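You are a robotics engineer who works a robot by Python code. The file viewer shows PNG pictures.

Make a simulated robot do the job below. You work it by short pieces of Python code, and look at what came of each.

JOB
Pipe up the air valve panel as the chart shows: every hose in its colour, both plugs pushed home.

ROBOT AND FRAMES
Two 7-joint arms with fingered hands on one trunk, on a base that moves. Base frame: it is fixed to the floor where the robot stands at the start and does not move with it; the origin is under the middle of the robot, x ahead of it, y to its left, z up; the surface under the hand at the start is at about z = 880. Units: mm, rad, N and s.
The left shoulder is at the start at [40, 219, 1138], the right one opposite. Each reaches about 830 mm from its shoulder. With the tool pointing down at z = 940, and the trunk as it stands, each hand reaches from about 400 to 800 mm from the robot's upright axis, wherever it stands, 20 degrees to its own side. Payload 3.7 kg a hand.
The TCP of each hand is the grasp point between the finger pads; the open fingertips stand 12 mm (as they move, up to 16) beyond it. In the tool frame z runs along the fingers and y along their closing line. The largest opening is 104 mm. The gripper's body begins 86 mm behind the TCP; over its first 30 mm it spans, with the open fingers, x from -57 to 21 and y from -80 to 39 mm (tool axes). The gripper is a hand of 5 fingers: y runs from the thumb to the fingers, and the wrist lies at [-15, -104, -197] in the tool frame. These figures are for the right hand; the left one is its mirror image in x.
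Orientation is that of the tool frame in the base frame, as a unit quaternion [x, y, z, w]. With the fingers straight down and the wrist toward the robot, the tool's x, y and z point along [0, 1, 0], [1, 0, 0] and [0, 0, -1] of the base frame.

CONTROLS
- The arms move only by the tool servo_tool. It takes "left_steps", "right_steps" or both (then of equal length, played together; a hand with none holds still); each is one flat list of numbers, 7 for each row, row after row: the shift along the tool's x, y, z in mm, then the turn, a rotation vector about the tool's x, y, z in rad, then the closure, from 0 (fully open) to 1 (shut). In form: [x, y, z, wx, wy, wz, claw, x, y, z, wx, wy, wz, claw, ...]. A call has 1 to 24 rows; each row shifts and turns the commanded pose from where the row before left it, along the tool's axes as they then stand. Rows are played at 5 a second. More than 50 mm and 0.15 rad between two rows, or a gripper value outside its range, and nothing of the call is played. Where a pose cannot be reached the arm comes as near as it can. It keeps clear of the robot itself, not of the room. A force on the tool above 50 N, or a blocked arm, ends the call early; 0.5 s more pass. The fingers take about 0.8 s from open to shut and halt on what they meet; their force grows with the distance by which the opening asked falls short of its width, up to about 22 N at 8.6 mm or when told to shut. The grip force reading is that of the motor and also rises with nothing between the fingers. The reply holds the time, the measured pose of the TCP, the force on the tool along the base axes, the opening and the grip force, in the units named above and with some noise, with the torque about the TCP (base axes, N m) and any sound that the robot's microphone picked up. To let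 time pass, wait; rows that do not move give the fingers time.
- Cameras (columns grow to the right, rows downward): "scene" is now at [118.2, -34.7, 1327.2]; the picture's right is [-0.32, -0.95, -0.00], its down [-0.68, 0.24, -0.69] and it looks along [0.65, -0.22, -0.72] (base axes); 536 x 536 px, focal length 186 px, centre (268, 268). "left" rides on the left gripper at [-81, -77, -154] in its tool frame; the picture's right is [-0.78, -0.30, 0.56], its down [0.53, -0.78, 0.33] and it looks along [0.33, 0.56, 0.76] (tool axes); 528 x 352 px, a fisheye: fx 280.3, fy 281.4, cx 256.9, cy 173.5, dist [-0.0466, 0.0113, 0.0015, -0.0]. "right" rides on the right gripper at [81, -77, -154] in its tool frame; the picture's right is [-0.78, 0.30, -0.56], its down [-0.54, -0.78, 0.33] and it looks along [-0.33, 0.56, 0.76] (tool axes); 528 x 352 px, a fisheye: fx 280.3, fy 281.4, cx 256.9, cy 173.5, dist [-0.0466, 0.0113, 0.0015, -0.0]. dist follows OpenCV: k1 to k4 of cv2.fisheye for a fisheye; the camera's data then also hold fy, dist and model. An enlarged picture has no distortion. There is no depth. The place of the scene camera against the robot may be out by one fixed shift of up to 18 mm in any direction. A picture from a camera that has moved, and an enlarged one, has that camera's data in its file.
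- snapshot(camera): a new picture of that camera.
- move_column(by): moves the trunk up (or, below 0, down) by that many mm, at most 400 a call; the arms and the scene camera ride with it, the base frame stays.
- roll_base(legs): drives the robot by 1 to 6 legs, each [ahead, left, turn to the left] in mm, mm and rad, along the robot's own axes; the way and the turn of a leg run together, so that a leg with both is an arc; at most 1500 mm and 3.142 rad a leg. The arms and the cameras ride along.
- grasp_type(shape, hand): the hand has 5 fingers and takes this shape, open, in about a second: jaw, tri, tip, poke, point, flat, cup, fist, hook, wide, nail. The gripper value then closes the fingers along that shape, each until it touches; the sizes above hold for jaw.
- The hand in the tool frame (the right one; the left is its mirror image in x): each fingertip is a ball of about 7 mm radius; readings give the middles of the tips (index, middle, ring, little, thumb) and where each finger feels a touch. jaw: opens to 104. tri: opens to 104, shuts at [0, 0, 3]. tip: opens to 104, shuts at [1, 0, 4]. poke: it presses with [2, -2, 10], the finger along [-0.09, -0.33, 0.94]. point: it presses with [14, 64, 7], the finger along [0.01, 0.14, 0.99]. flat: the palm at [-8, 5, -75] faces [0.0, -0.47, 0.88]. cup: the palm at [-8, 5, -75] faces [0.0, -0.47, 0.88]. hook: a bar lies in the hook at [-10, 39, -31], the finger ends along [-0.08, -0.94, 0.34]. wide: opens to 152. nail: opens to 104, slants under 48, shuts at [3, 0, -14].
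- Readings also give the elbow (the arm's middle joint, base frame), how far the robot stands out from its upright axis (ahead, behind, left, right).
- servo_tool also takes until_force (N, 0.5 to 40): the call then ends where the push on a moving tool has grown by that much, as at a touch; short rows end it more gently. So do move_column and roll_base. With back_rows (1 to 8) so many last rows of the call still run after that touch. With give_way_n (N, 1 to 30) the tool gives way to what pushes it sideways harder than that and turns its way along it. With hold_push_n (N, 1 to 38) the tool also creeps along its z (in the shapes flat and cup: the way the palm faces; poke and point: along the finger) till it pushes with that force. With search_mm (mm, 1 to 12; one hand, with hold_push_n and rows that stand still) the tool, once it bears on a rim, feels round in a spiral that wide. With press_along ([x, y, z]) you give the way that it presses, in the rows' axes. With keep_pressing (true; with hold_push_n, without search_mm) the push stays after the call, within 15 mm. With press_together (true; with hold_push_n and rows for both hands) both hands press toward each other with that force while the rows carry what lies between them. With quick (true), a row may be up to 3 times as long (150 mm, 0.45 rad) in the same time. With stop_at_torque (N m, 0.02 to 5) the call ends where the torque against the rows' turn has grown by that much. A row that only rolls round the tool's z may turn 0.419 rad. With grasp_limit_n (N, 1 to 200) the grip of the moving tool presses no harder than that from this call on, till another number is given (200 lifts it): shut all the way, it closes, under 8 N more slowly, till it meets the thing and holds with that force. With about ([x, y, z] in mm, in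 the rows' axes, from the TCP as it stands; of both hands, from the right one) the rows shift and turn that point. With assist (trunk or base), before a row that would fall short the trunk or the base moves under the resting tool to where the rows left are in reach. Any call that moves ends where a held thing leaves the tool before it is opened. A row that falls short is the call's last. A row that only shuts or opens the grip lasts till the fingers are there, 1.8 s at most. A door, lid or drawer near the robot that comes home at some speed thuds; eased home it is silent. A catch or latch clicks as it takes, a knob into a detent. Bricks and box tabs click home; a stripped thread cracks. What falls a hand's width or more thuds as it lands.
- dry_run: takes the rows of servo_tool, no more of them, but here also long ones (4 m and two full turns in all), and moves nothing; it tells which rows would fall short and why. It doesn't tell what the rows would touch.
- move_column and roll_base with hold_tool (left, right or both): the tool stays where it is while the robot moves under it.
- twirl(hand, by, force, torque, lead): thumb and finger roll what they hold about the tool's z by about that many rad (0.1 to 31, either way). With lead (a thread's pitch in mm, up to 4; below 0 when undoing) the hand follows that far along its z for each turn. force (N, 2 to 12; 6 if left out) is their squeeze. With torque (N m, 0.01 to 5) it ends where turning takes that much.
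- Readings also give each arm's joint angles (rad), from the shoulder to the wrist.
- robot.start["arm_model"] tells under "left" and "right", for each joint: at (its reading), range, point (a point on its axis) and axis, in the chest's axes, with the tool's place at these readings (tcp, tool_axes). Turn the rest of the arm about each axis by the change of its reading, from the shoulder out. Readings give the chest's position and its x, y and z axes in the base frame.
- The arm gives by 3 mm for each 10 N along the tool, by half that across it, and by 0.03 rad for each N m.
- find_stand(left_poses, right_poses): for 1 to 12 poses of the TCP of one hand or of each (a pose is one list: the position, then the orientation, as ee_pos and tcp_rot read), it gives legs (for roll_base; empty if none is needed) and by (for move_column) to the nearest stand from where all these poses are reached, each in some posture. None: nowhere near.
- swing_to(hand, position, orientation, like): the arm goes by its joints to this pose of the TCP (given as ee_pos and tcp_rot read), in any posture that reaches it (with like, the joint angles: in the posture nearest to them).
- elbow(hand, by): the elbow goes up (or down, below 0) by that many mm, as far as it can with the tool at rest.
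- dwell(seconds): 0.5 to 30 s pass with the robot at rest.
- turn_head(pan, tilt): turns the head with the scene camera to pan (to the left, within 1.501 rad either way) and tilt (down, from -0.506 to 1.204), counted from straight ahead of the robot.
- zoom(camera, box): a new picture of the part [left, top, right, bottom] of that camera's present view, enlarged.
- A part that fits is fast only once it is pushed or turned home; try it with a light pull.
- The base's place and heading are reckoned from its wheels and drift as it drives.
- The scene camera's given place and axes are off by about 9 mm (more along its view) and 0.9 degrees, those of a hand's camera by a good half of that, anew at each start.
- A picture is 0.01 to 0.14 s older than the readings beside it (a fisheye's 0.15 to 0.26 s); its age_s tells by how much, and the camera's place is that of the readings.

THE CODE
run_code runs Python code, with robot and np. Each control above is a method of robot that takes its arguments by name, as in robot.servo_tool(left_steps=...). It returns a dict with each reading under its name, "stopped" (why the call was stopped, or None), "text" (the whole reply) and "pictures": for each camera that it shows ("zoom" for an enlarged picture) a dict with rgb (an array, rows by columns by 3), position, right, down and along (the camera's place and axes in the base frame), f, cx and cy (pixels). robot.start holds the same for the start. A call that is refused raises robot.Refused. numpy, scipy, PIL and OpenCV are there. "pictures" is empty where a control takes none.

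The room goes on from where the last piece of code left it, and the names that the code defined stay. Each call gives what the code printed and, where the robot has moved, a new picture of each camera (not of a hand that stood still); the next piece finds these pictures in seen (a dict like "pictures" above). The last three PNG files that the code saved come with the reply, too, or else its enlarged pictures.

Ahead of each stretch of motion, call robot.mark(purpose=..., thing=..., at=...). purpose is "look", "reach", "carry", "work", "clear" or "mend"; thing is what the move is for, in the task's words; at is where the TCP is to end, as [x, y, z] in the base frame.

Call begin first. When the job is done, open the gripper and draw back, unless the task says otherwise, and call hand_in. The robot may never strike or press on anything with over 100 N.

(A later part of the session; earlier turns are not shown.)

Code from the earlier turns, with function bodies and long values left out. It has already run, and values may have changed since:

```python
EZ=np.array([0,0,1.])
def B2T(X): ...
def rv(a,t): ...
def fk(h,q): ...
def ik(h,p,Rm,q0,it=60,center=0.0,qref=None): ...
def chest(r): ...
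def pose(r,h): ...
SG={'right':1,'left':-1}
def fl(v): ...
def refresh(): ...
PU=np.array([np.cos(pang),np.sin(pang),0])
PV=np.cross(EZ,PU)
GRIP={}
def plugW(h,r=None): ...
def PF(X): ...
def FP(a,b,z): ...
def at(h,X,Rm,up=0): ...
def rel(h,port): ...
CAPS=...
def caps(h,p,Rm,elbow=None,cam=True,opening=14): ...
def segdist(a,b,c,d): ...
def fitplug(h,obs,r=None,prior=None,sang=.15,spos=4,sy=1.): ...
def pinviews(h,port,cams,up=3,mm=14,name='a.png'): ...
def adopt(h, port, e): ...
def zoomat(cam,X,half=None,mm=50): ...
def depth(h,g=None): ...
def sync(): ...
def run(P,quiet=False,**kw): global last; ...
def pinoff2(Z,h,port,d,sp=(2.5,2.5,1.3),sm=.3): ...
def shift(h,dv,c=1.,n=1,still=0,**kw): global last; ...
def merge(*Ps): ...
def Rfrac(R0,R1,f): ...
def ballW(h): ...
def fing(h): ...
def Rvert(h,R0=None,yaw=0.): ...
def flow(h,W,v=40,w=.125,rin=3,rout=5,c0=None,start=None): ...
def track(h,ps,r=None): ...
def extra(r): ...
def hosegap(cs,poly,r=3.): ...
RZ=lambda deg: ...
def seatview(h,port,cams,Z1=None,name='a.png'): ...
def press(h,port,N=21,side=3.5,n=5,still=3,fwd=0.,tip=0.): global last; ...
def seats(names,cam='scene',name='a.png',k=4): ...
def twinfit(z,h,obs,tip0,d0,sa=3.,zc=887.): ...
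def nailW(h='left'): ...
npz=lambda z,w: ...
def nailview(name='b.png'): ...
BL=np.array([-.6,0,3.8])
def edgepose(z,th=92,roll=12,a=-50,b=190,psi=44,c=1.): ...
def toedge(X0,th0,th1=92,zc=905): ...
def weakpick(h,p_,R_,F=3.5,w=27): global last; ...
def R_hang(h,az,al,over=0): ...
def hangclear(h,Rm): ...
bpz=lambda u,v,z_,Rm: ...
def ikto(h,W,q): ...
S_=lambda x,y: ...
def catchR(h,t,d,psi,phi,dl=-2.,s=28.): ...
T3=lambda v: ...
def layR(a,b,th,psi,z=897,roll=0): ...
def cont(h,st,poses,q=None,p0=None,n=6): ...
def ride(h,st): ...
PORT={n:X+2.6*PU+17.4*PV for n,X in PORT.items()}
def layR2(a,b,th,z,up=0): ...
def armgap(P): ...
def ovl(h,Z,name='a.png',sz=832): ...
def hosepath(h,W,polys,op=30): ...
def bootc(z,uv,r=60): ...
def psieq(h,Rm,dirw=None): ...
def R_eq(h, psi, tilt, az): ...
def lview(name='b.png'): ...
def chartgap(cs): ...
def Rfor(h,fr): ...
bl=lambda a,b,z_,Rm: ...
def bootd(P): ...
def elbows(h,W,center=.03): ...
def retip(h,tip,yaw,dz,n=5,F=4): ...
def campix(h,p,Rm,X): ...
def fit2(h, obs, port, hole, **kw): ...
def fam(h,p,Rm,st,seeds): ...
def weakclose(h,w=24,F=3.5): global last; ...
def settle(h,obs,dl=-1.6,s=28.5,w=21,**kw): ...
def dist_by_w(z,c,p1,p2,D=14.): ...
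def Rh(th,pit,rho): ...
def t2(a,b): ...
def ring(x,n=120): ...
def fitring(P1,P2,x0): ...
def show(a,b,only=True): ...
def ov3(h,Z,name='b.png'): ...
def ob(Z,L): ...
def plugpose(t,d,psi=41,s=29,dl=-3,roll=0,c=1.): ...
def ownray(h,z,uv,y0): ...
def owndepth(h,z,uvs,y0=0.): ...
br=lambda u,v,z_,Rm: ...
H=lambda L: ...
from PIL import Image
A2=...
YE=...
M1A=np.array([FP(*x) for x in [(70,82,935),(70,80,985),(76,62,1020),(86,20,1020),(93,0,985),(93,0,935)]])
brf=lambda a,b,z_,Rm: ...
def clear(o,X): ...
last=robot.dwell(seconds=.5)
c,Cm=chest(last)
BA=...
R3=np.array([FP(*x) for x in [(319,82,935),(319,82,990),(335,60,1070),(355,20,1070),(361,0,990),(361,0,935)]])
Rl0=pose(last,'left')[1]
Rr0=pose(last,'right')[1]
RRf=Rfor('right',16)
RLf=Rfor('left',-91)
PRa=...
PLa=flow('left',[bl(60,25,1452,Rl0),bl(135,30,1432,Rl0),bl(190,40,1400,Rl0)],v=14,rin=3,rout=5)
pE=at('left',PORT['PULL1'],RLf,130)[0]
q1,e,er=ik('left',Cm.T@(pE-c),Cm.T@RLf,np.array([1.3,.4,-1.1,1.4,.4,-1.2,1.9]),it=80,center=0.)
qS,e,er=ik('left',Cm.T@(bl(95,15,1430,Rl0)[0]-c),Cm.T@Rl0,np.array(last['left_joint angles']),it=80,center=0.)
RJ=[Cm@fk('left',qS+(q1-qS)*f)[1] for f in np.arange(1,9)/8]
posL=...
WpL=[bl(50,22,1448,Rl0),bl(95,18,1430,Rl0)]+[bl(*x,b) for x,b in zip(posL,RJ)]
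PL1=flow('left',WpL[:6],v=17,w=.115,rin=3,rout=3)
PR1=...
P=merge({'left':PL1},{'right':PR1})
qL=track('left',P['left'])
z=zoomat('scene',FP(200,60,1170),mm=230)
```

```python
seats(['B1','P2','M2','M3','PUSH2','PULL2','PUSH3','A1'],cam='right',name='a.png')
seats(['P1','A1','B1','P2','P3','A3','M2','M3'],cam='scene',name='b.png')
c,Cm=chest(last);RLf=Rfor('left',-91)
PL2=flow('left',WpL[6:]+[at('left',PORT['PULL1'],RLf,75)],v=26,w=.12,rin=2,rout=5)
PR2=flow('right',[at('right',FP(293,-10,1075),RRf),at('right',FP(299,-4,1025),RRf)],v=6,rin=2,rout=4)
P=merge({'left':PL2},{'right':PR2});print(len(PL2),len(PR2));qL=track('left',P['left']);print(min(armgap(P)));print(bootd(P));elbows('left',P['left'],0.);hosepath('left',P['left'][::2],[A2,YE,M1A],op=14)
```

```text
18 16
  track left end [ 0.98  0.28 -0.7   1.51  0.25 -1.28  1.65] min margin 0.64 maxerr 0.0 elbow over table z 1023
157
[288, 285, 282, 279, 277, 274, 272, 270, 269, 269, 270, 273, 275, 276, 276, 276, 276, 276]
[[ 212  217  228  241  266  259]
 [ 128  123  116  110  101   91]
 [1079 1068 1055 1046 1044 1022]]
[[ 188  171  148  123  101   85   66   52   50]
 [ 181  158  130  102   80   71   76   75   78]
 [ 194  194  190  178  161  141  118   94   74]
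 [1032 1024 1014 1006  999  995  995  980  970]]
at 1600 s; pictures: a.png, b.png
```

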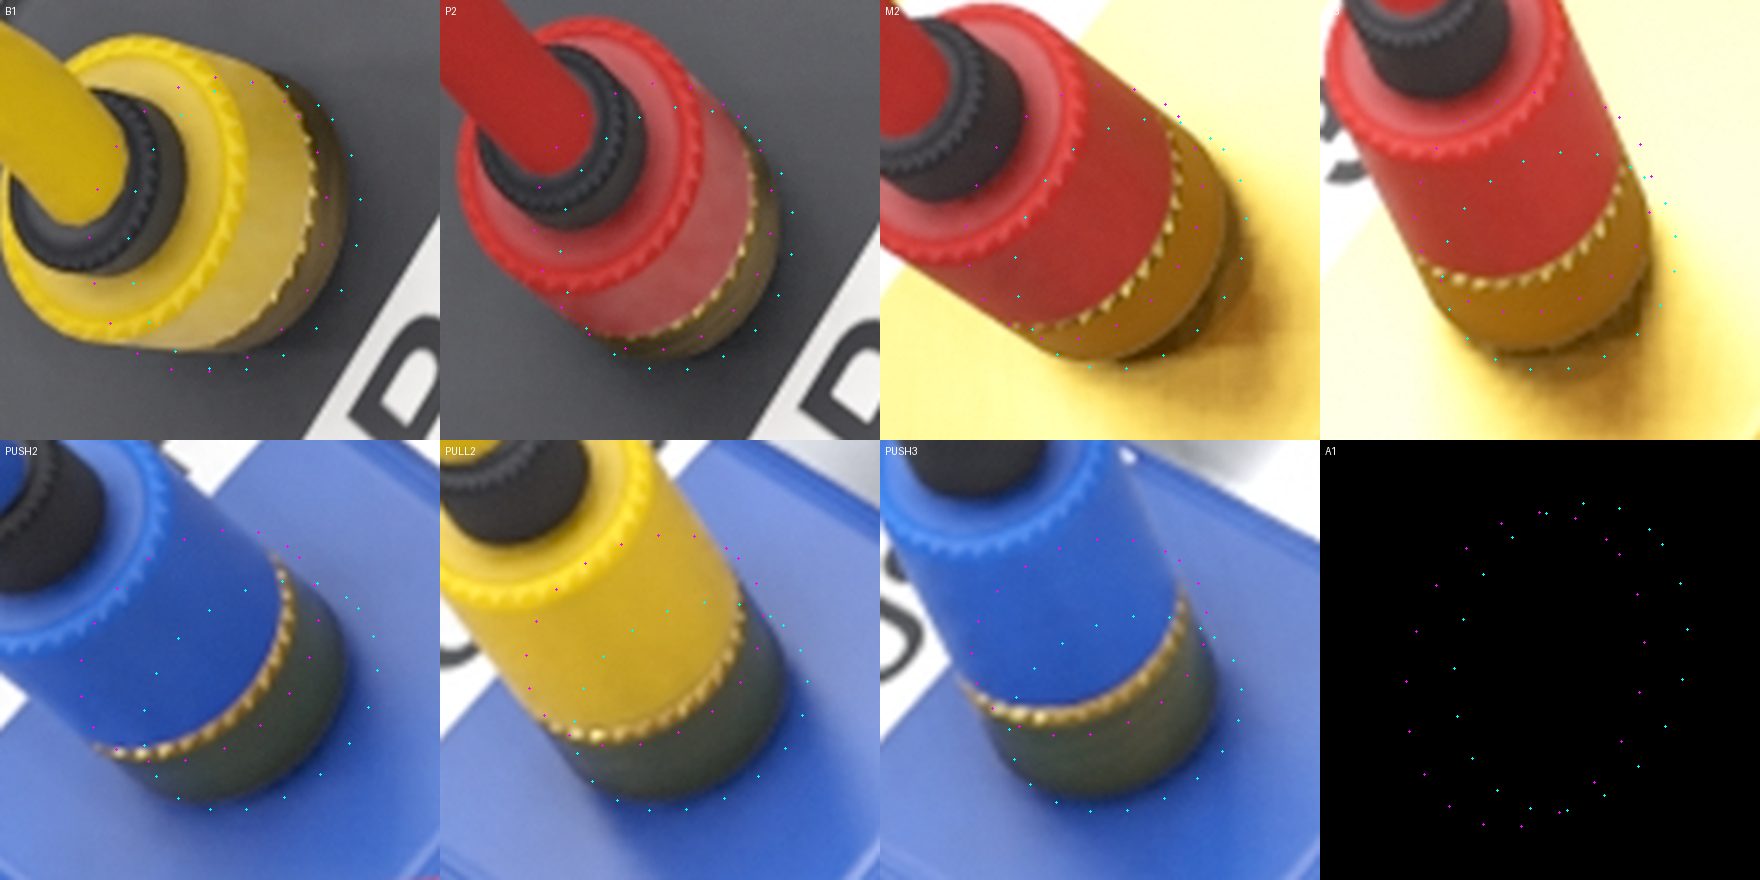

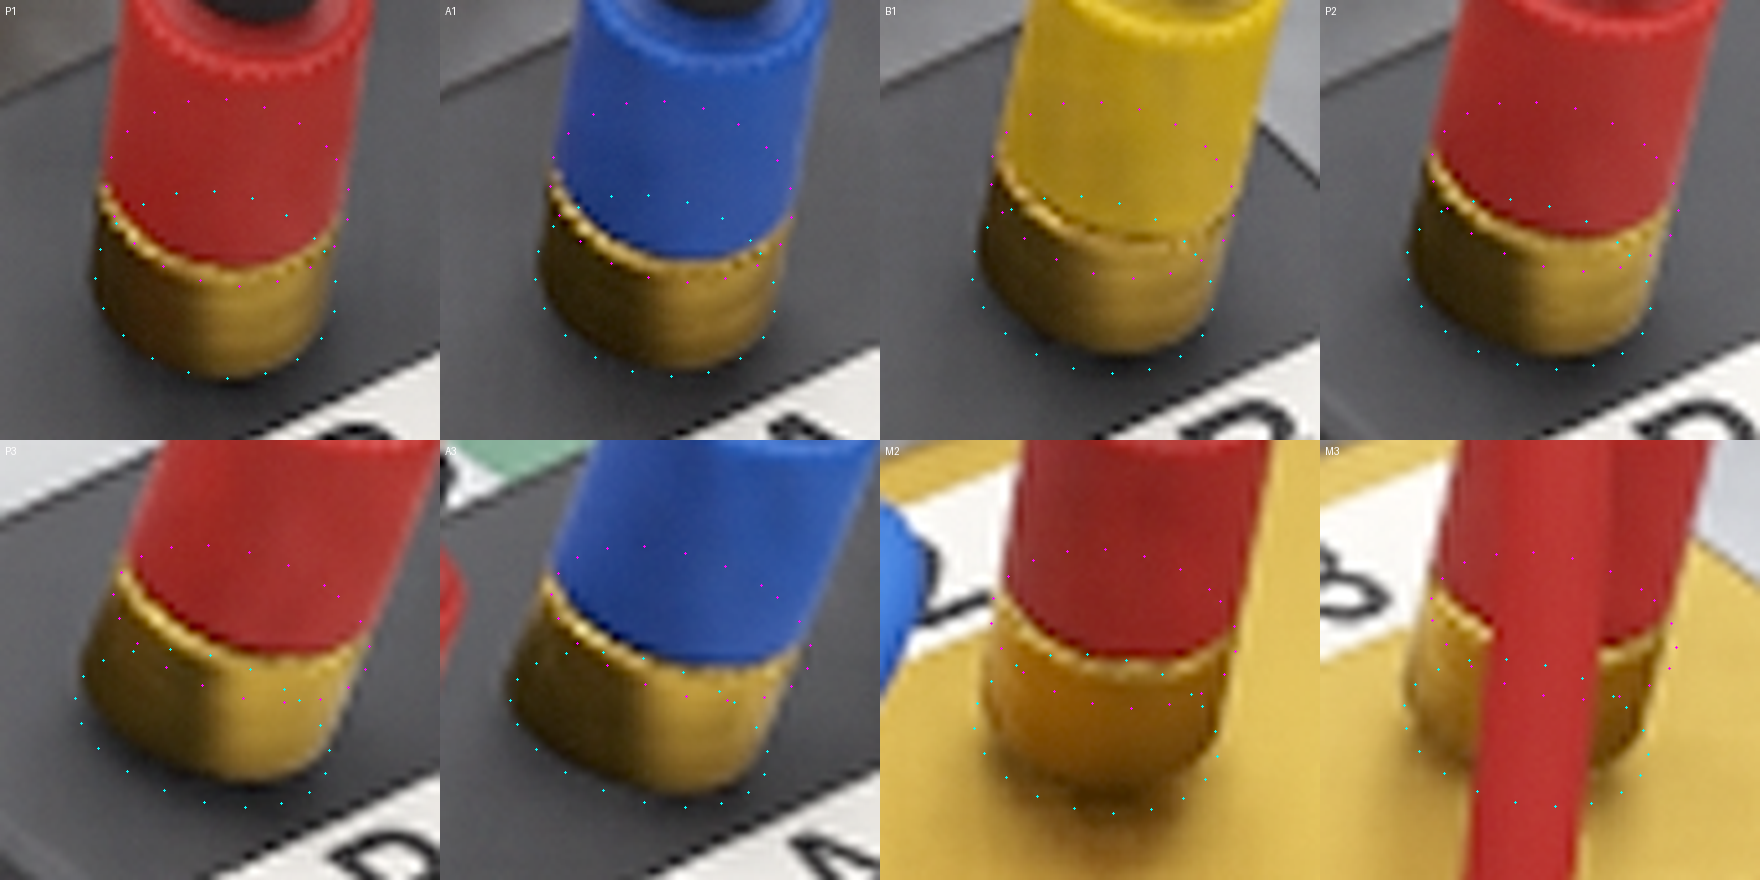

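```python
robot.mark(purpose='carry',thing='yellow hose for clamp valve B to clamp ram PULL',at=fl(P['left'][-1][0]))
last=robot.elbow(hand='left',by=70);print(last['stopped'],extra(last));sync();c,Cm=chest(last);print(B2T(np.array(last['left_elbow'])),np.round(last['left_joint angles'],2))
PL2=flow('left',WpL[6:]+[at('left',PORT['PULL1'],RLf,70)],v=26,w=.12,rin=2,rout=5)
PR2=flow('right',[at('right',FP(293,-10,1075),RRf),at('right',FP(299,-4,1025),RRf)],v=6,rin=2,rout=4)
P=merge({'left':PL2},{'right':PR2});qL=track('left',P['left'])
run(P);fing('left');fing('right');print(B2T(np.array(last['left_elbow'])),np.round(last['left_joint angles'],2));refresh()
z=zoomat('scene',FP(220,70,1050),mm=180);Image.fromarray(z['rgb']).resize((1000,1000),Image.LANCZOS).save('a.png')
X=plugW('left')[0]-25*plugW('left')[1];Zl={k:zoomat(k,X,mm=34) for k in('scene','right','left')};ov3('left',Zl,'b.png')
```

```text
None []
[ 176.   143.4 1146.7] [ 1.4  0.6 -1.1  1.6 -1.  -0.2  2.8]
  track left end [ 1.65  0.51 -1.77  1.51  0.66 -0.94  2.37] min margin 0.26 maxerr 0.0 elbow over table z 1150
   left err [-1.3 -0.5  1.1] rot 0.010
   right err [-0.5 -0.5  0. ] rot 0.007
  left tips [-1.4, 10.4, 3.9]  [-1.0, -10.6, 2.6] touch [[-1.3, 7.6, 3.8], None, None, None, [-0.8, -5.5, 2.7]] w 8.0 ff 21.4 F [0.3, -0.3, -0.6]
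  right tips [1.4, 10.0, 2.7]  [1.1, -12.2, 2.1] touch [[1.4, 7.0, 2.6], None, None, None, [0.2, -7.3, 2.0]] w 9.6 ff 21.8 F [-0.4, 0.1, -0.5]
[ 220.7  134.3 1245.4] [ 1.8  0.5 -2.   1.5  0.8 -0.8  2.5]
at 1607 s; pictures: scene, right, left, a.png, b.png
```

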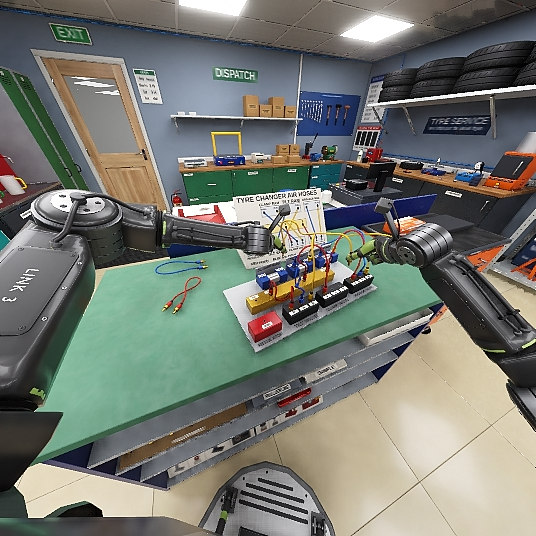

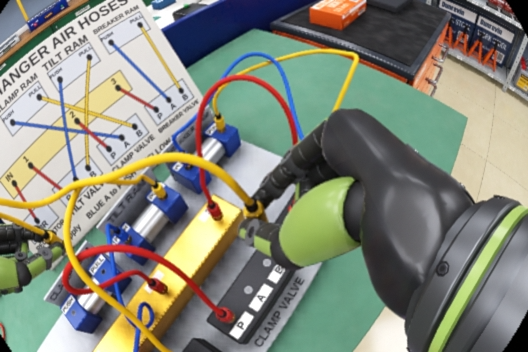

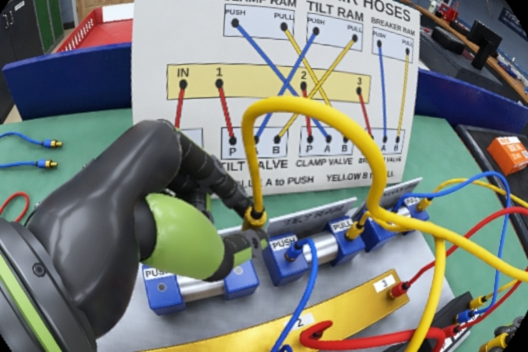

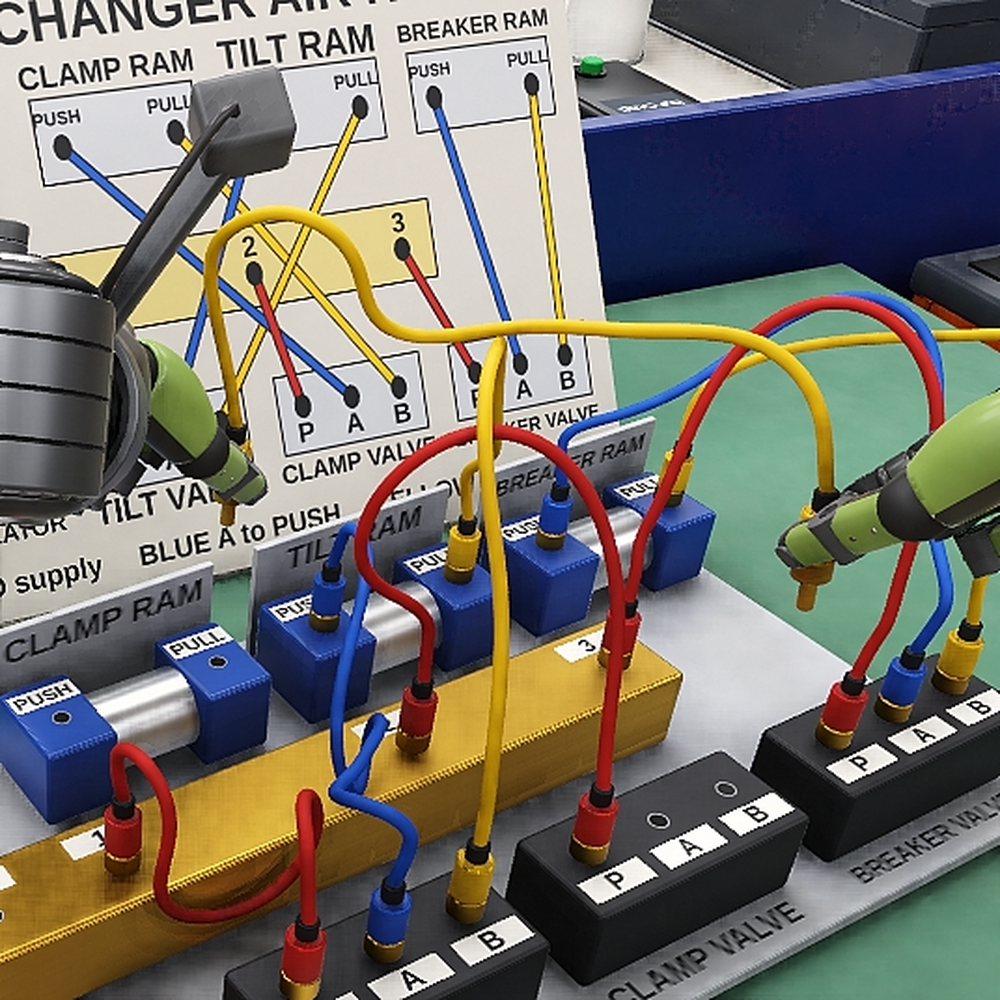

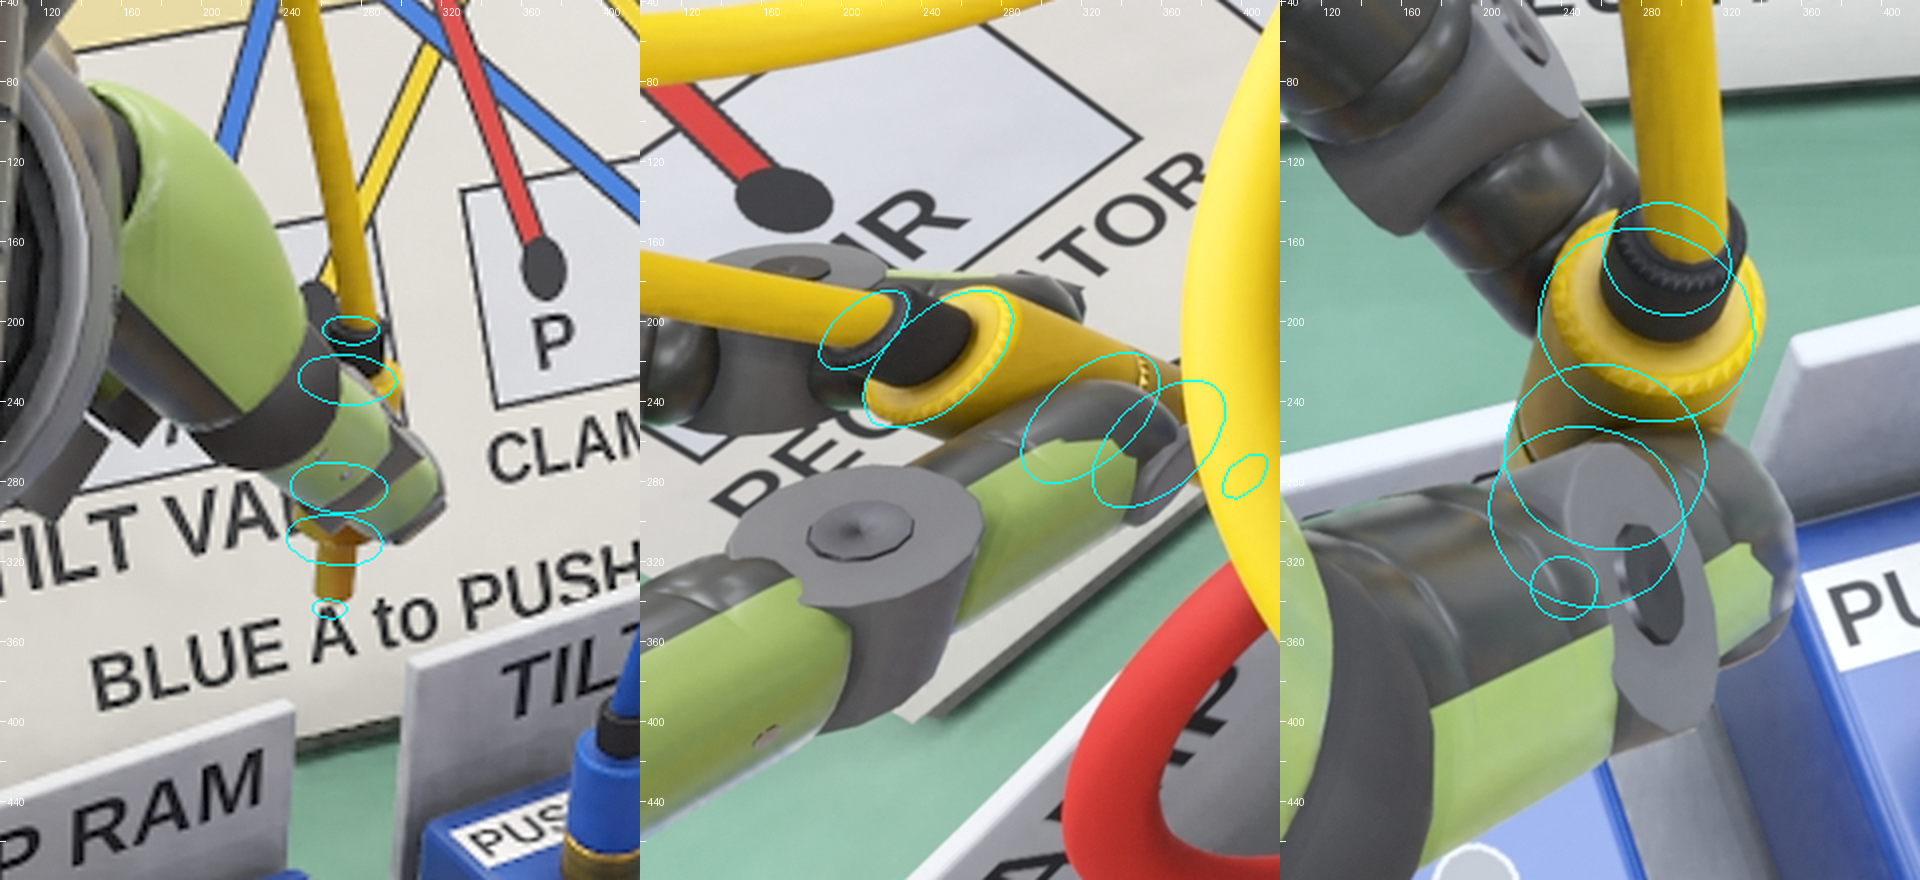

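```python
fitplug('left',[(Zl['scene'],'scene',0,(267,337)),(Zl['scene'],'scene',47,(277,205)),(Zl['right'],'right',47,(211,203)),(Zl['left'],'left',47,(300,160)),(Zl['left'],'left',40,(285,192))],sy=1.,spos=3,sang=.1);depth('left')
RLf=Rvert('left');RRf=Rvert('right')
PL=flow('left',[at('left',PORT['PULL1'],RLf,4.5)],v=15,rin=1,rout=4);PRa=flow('right',[at('right',PORT['B2'],RRf,60)],v=8,rin=1,rout=3)
P=merge({'left':PL},{'right':PRa})
run(P);fing('left');fing('right');rel('left','PULL1');print(B2T(np.array(last['left_elbow'])))
Zp=pinviews('left','PULL1',('scene','right'),up=4)
X=plugW('right')[0]-25*plugW('right')[1];Zr={k:zoomat(k,X,mm=34) for k in('scene','left','right')};ov3('right',Zr,'b.png')
```

```text
left tip [17.8  0.9 24.6] centre [-2.9  0.1  2.9] y0 0.5 psi 43.6 side 1.5 res/sigma [-0.   0.  -0.5 -0.6  0.3 -0.1 -0.4  0.6  0.3  0. ]
   left depth offset 1.0 (+ is outward), grip 27.7 from tip, y 0.2
   left err [ 1.8 -0.2 -1. ] rot 0.009
   right err [ 1.1 -0.2  0.4] rot 0.008
  left tips [-1.4, 10.4, 3.9]  [-1.0, -10.6, 2.6] touch [[-0.7, 6.8, 3.3], None, None, None, [-1.1, -5.4, 2.7]] w 8.0 ff 21.7 F [-0.2, -0.6, 0.9]
  right tips [1.4, 10.0, 2.7]  [-0.8, -11.5, 1.7] touch [[0.8, 7.4, 3.0], None, None, None, [0.0, -6.3, 2.1]] w 9.5 ff 22.0 F [0.2, -0.7, 0.7]
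   left PULL1 pin [ 2.1 -0.2  3.5] tilt 0.5 -0.1 F [-0.2 -0.6  0.9]
[ 229.5  139.1 1208.5]
at 1609 s; pictures: scene, right, left, a.png, b.png
```

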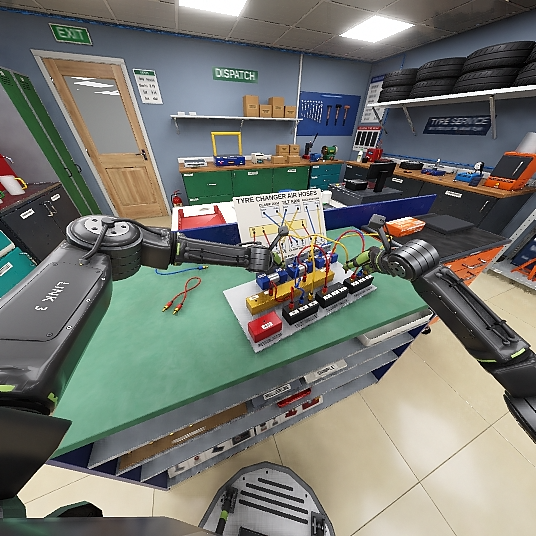

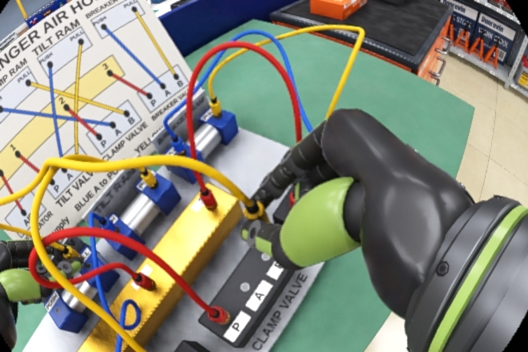

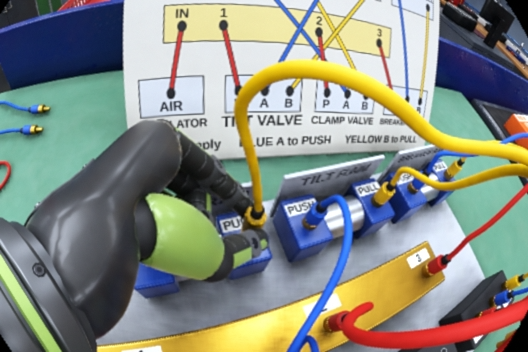

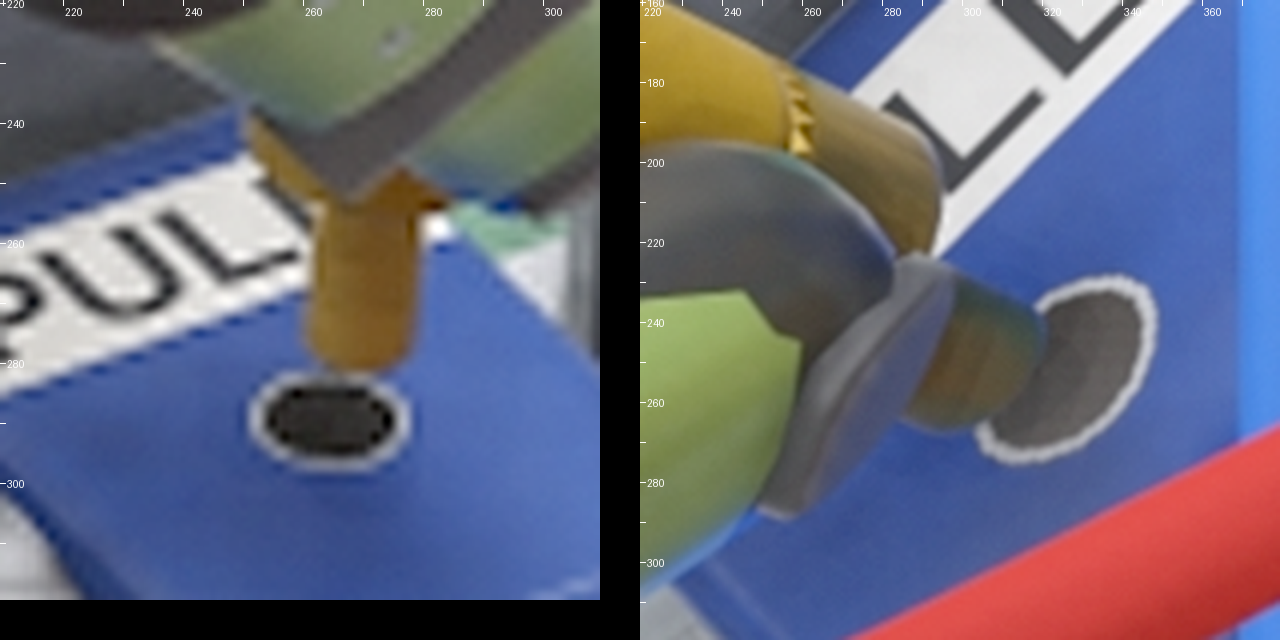

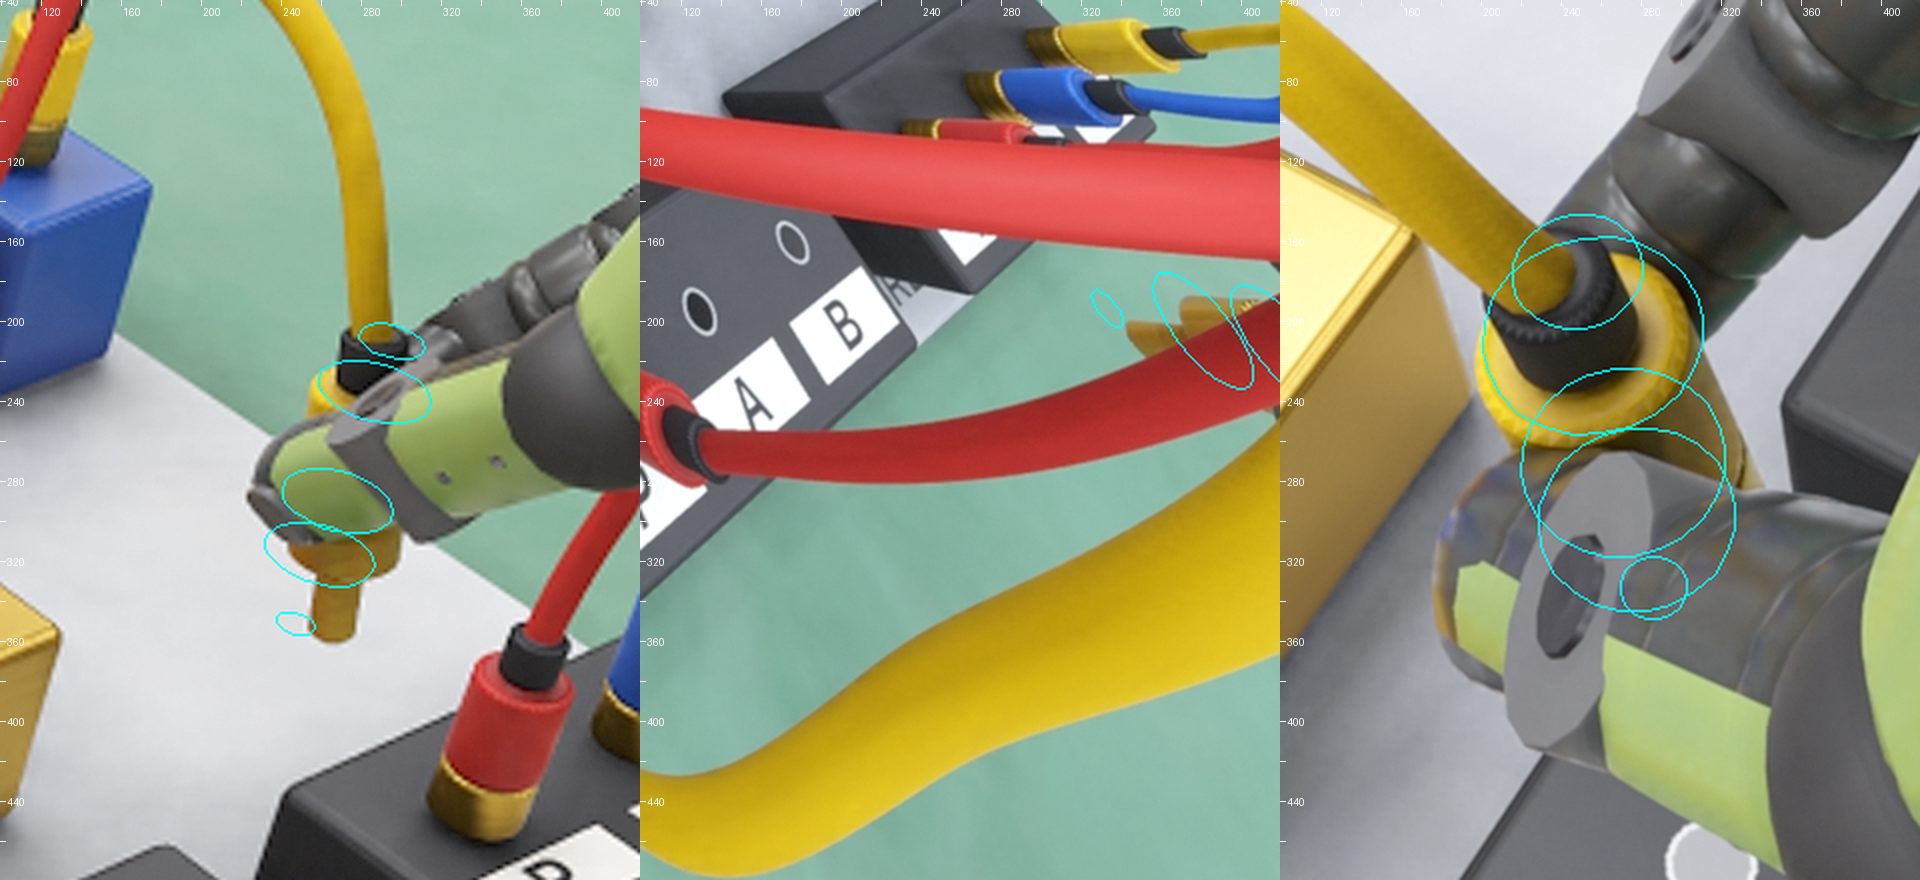

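```python
h='left';e=pinoff2(Zp,h,'PULL1',{'scene':((268,276.3),(262.7,289.5)),'right':((304,250.5),(326.5,252))},sp=(2.5,2.5,2.5));adopt(h,'PULL1',e)
robot.mark(purpose='work',thing='yellow plug into PULL1',at=fl(pose(last,h)[0]-18*EZ))
shift(h,-(e[0]*PU+e[1]*PV)-(e[2]-2.3)*EZ,n=2,still=1);rel(h,'PULL1');Zp=pinviews('left','PULL1',('scene','right'),up=2)
```

```text
pin offset [-0.2 -2.5  6.5] model [ 2.1 -0.2  3.5] res/sig [-0.9 -0.9  1.2 -0.4 -0.2  0.5 -0. ] sd [0.2 0.5 0.5]
   left PULL1 pin [-1.  -0.2  3.5] tilt 0.4 -0.1 F [ 1.1  0.6 -0.7]
at 1610 s; pictures: scene, left, a.png
```

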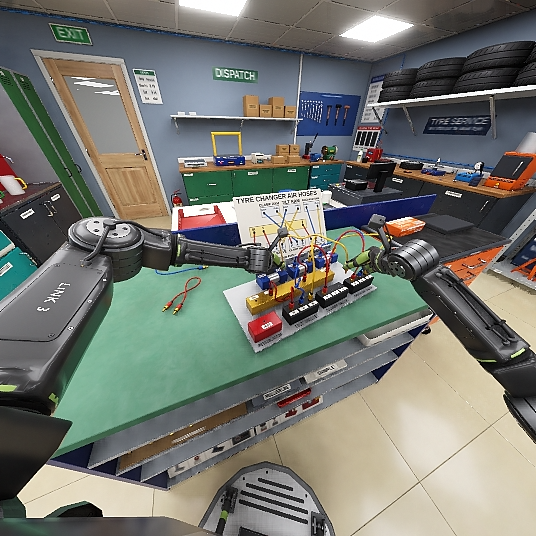

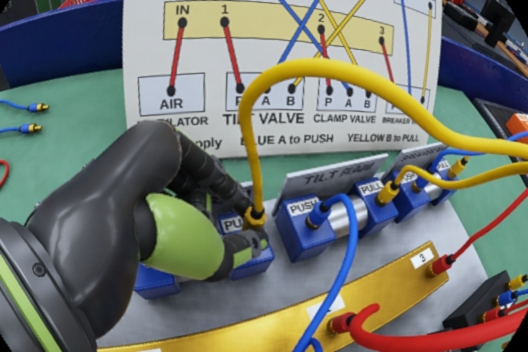

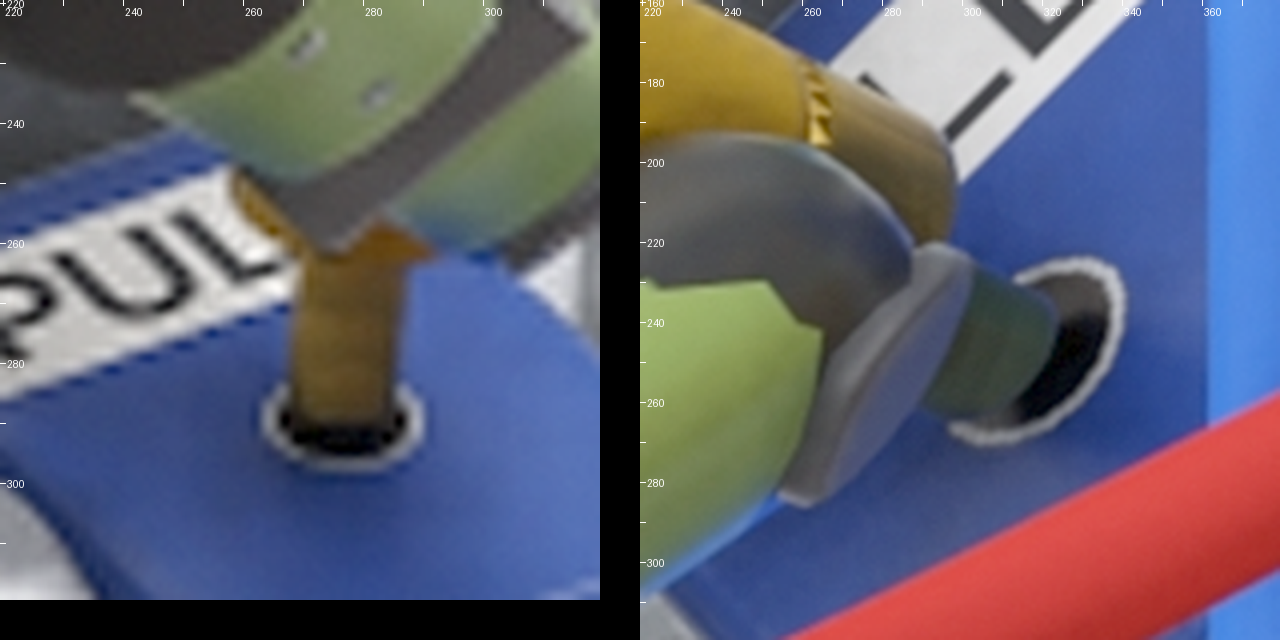

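```python
e=pinoff2(Zp,h,'PULL1',{'scene':((275,285),(275,289.5)),'right':((307.5,246),(318.5,247))},sp=(2.5,2.5,2.5));adopt(h,'PULL1',e)
shift(h,-.8*(e[0]*PU+e[1]*PV)-1*EZ,n=1,still=0);shift(h,-10*EZ,n=4,until_force=3);rel(h,'PULL1');fing(h);Zp=pinviews('left','PULL1',('scene','right'),up=0)
```

```text
pin offset [-0.4 -0.4  1.7] model [-1.  -0.2  3.5] res/sig [ 0.2 -0.1 -0.7 -0.1 -0.5  0.3  0.4] sd [0.2 0.5 0.5]
  >> ["stopped in row 4 (left hand): the force on the tool changed by as much as was asked; the commanded pose now lies on the row's line, as far along as the tool got"]
   left PULL1 pin [-0.6  0.8 -4.4] tilt 0.4 -0.1 F [ 0.4 -0.4  0.2]
  left tips [-1.4, 10.4, 3.9]  [0.5, -10.9, 2.7] touch [[-0.6, 7.1, 4.3], None, None, None, [-0.3, -7.4, 2.2]] w 8.0 ff 22.4 F [0.4, -0.4, 0.2]
at 1612 s; pictures: scene, left, a.png
```

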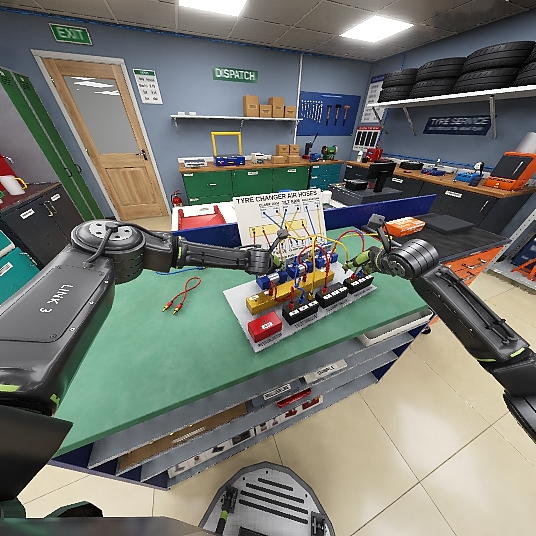

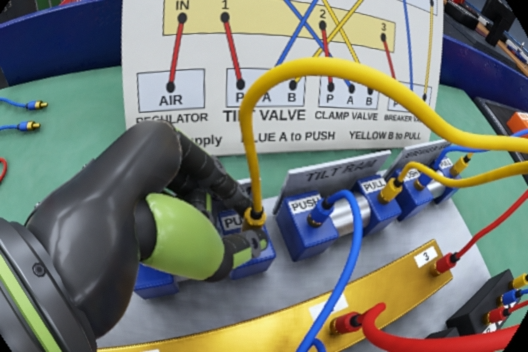

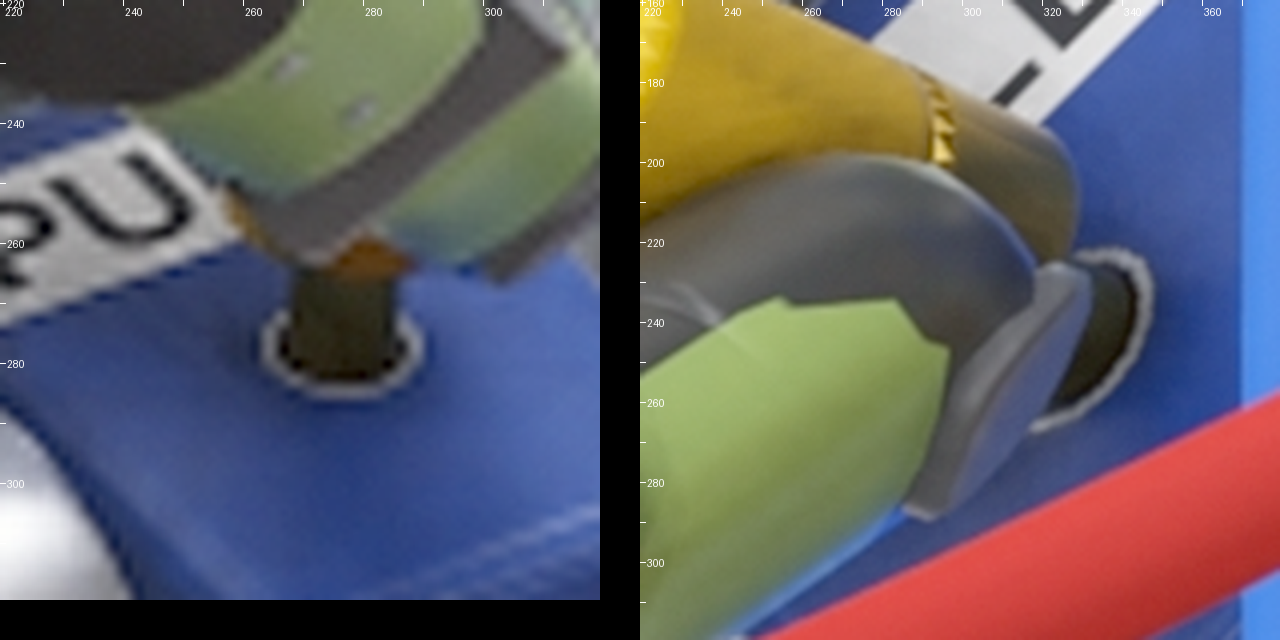

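```python
depth(h);pp,RR=pose(last,h);Bt=np.array([.6*SG[h],-.5,3.8]);B_=pp+RR@Bt
for tip_,yaw in((0,0),(5,0),(8,0),(8,5),(10,8),(0,8)):
    R2=RZ(yaw)@RR@rv(np.array([0,1.,0]),-SG[h]*np.radians(tip_));cs=caps(h,B_-10*EZ-R2@Bt,R2)
    gp=[round(segdist(a,b,FP(60,199,958),FP(200,199,958))-r) for a,b,r in cs];print(tip_,yaw,gp,round(hosegap(cs,M1A)))
print(CAPS)
```

```text
left depth offset -0.7 (+ is outward), grip 26.6 from tip, y -2.2
0 0 [35, 40, 49, 2, 1, 10, 2, -7, -5, 2, -8, -8, 18, 41, 86, 178, 169] 12
5 0 [35, 40, 50, 2, 1, 13, 6, -2, -5, 5, -3, -6, 26, 47, 92, 182, 176] 14
8 0 [35, 40, 51, 2, 1, 15, 8, 1, -2, 7, 0, -3, 30, 50, 96, 184, 180] 16
8 5 [35, 41, 53, 4, 3, 15, 8, 1, 2, 7, 0, 1, 33, 52, 102, 185, 186] 8
10 8 [35, 42, 55, 4, 3, 16, 10, 4, 6, 9, 3, 5, 38, 55, 108, 186, 191] 8
0 8 [35, 42, 53, 4, 3, 11, 4, -2, 4, 3, -3, 3, 25, 44, 98, 182, 179] -4
[((0, -12, 3), (0, -22, -22), 8.5), ((0, -22, -22), (2, -35, -50), 10), ((2, -35, -50), (3, -45, -95), 18), ((0, 11, 4), (0, 18, -20), 8), ((0, 18, -20), (0, 25, -48), 9), ((0, 25, -48), (5, 22, -95), 11), ((-10, 28, -45), (-10, 5, -40), 9), ((-27, 28, -48), (-26, 3, -46), 9), ((-45, 25, -58), (-38, 0, -55), 9), ((-10, 28, -45), (-12, 20, -95), 10), ((-27, 28, -48), (-28, 20, -95), 10), ((-45, 25, -58), (-46, 18, -95), 10), ((-35, 8, -105), (-30, -60, -140), 24), ((0, 8, -105), (0, -60, -140), 24), ((-15, -70, -150), (-15, -104, -197), 42)]
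at 1612 s; pictures: none, as the robot has not moved
```

```python
retip('left',9,6,1.5);rel('left','PULL1');seatview('left','PULL1',('scene','right','left'))
```

```text
>> ["stopped in row 5 (left hand): the force on the tool changed by as much as was asked; the commanded pose now lies on the row's line, as far along as the tool got"]
   left err [ 2.  -0.9  0.2] rot 0.021
  left tips [-1.4, 10.4, 3.9]  [0.5, -10.9, 2.7] touch [[-0.4, 7.0, 3.7], None, None, None, [-0.2, -6.2, 3.2]] w 8.0 ff 21.8 F [1.7, -0.1, 1.0]
pitch 46.0 54.1
   left PULL1 pin [-0.6  0.8 -5.6] tilt 0.4 -0.1 F [1.7 0.  1. ]
at 1614 s; pictures: scene, left, a.png
```

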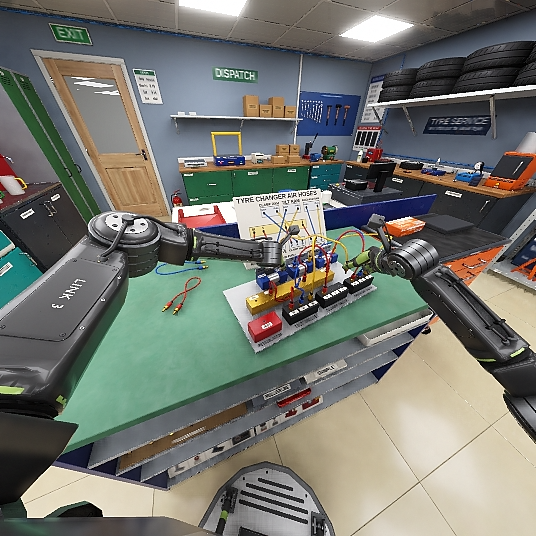

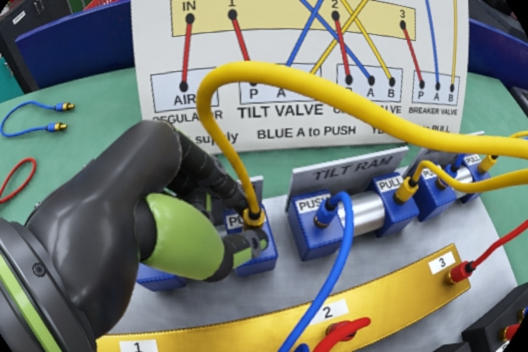

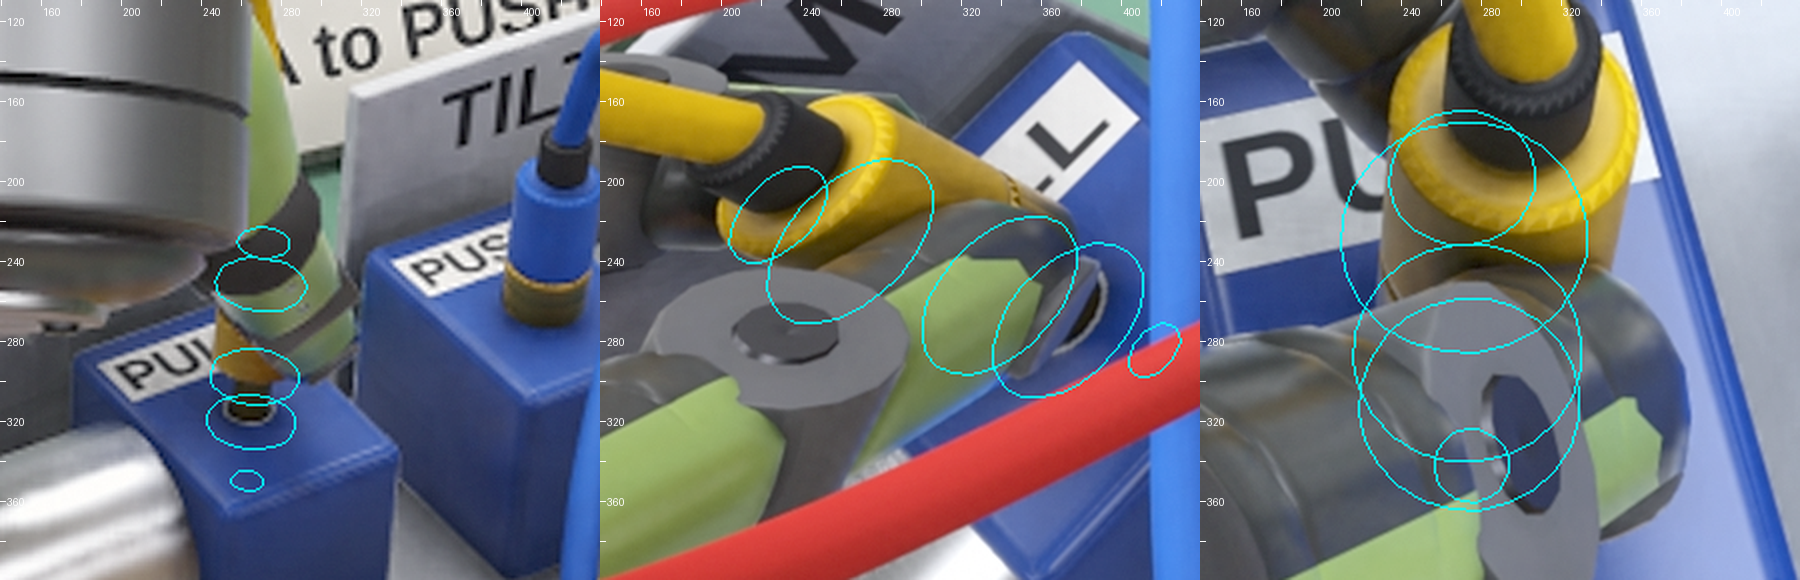

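```python
ok=press('left','PULL1',side=3,tip=1.5);print(ok);seatview('left','PULL1',('scene','right','left'))
```

```text
>> ['heard: snap']
   left PULL1 pin [ -2.    0.6 -15.6] tilt 0.7 0.3 F [ 0.1  1.8 18.3]
  left tips [-1.4, 10.4, 3.9]  [-0.7, -11.5, 2.3] touch [[-1.0, 6.2, 4.1], None, None, None, [-0.8, -5.7, 4.0]] w 8.1 ff 21.7 F [0.2, 1.8, 18.3]
True
at 1616 s; pictures: scene, left, a.png
```

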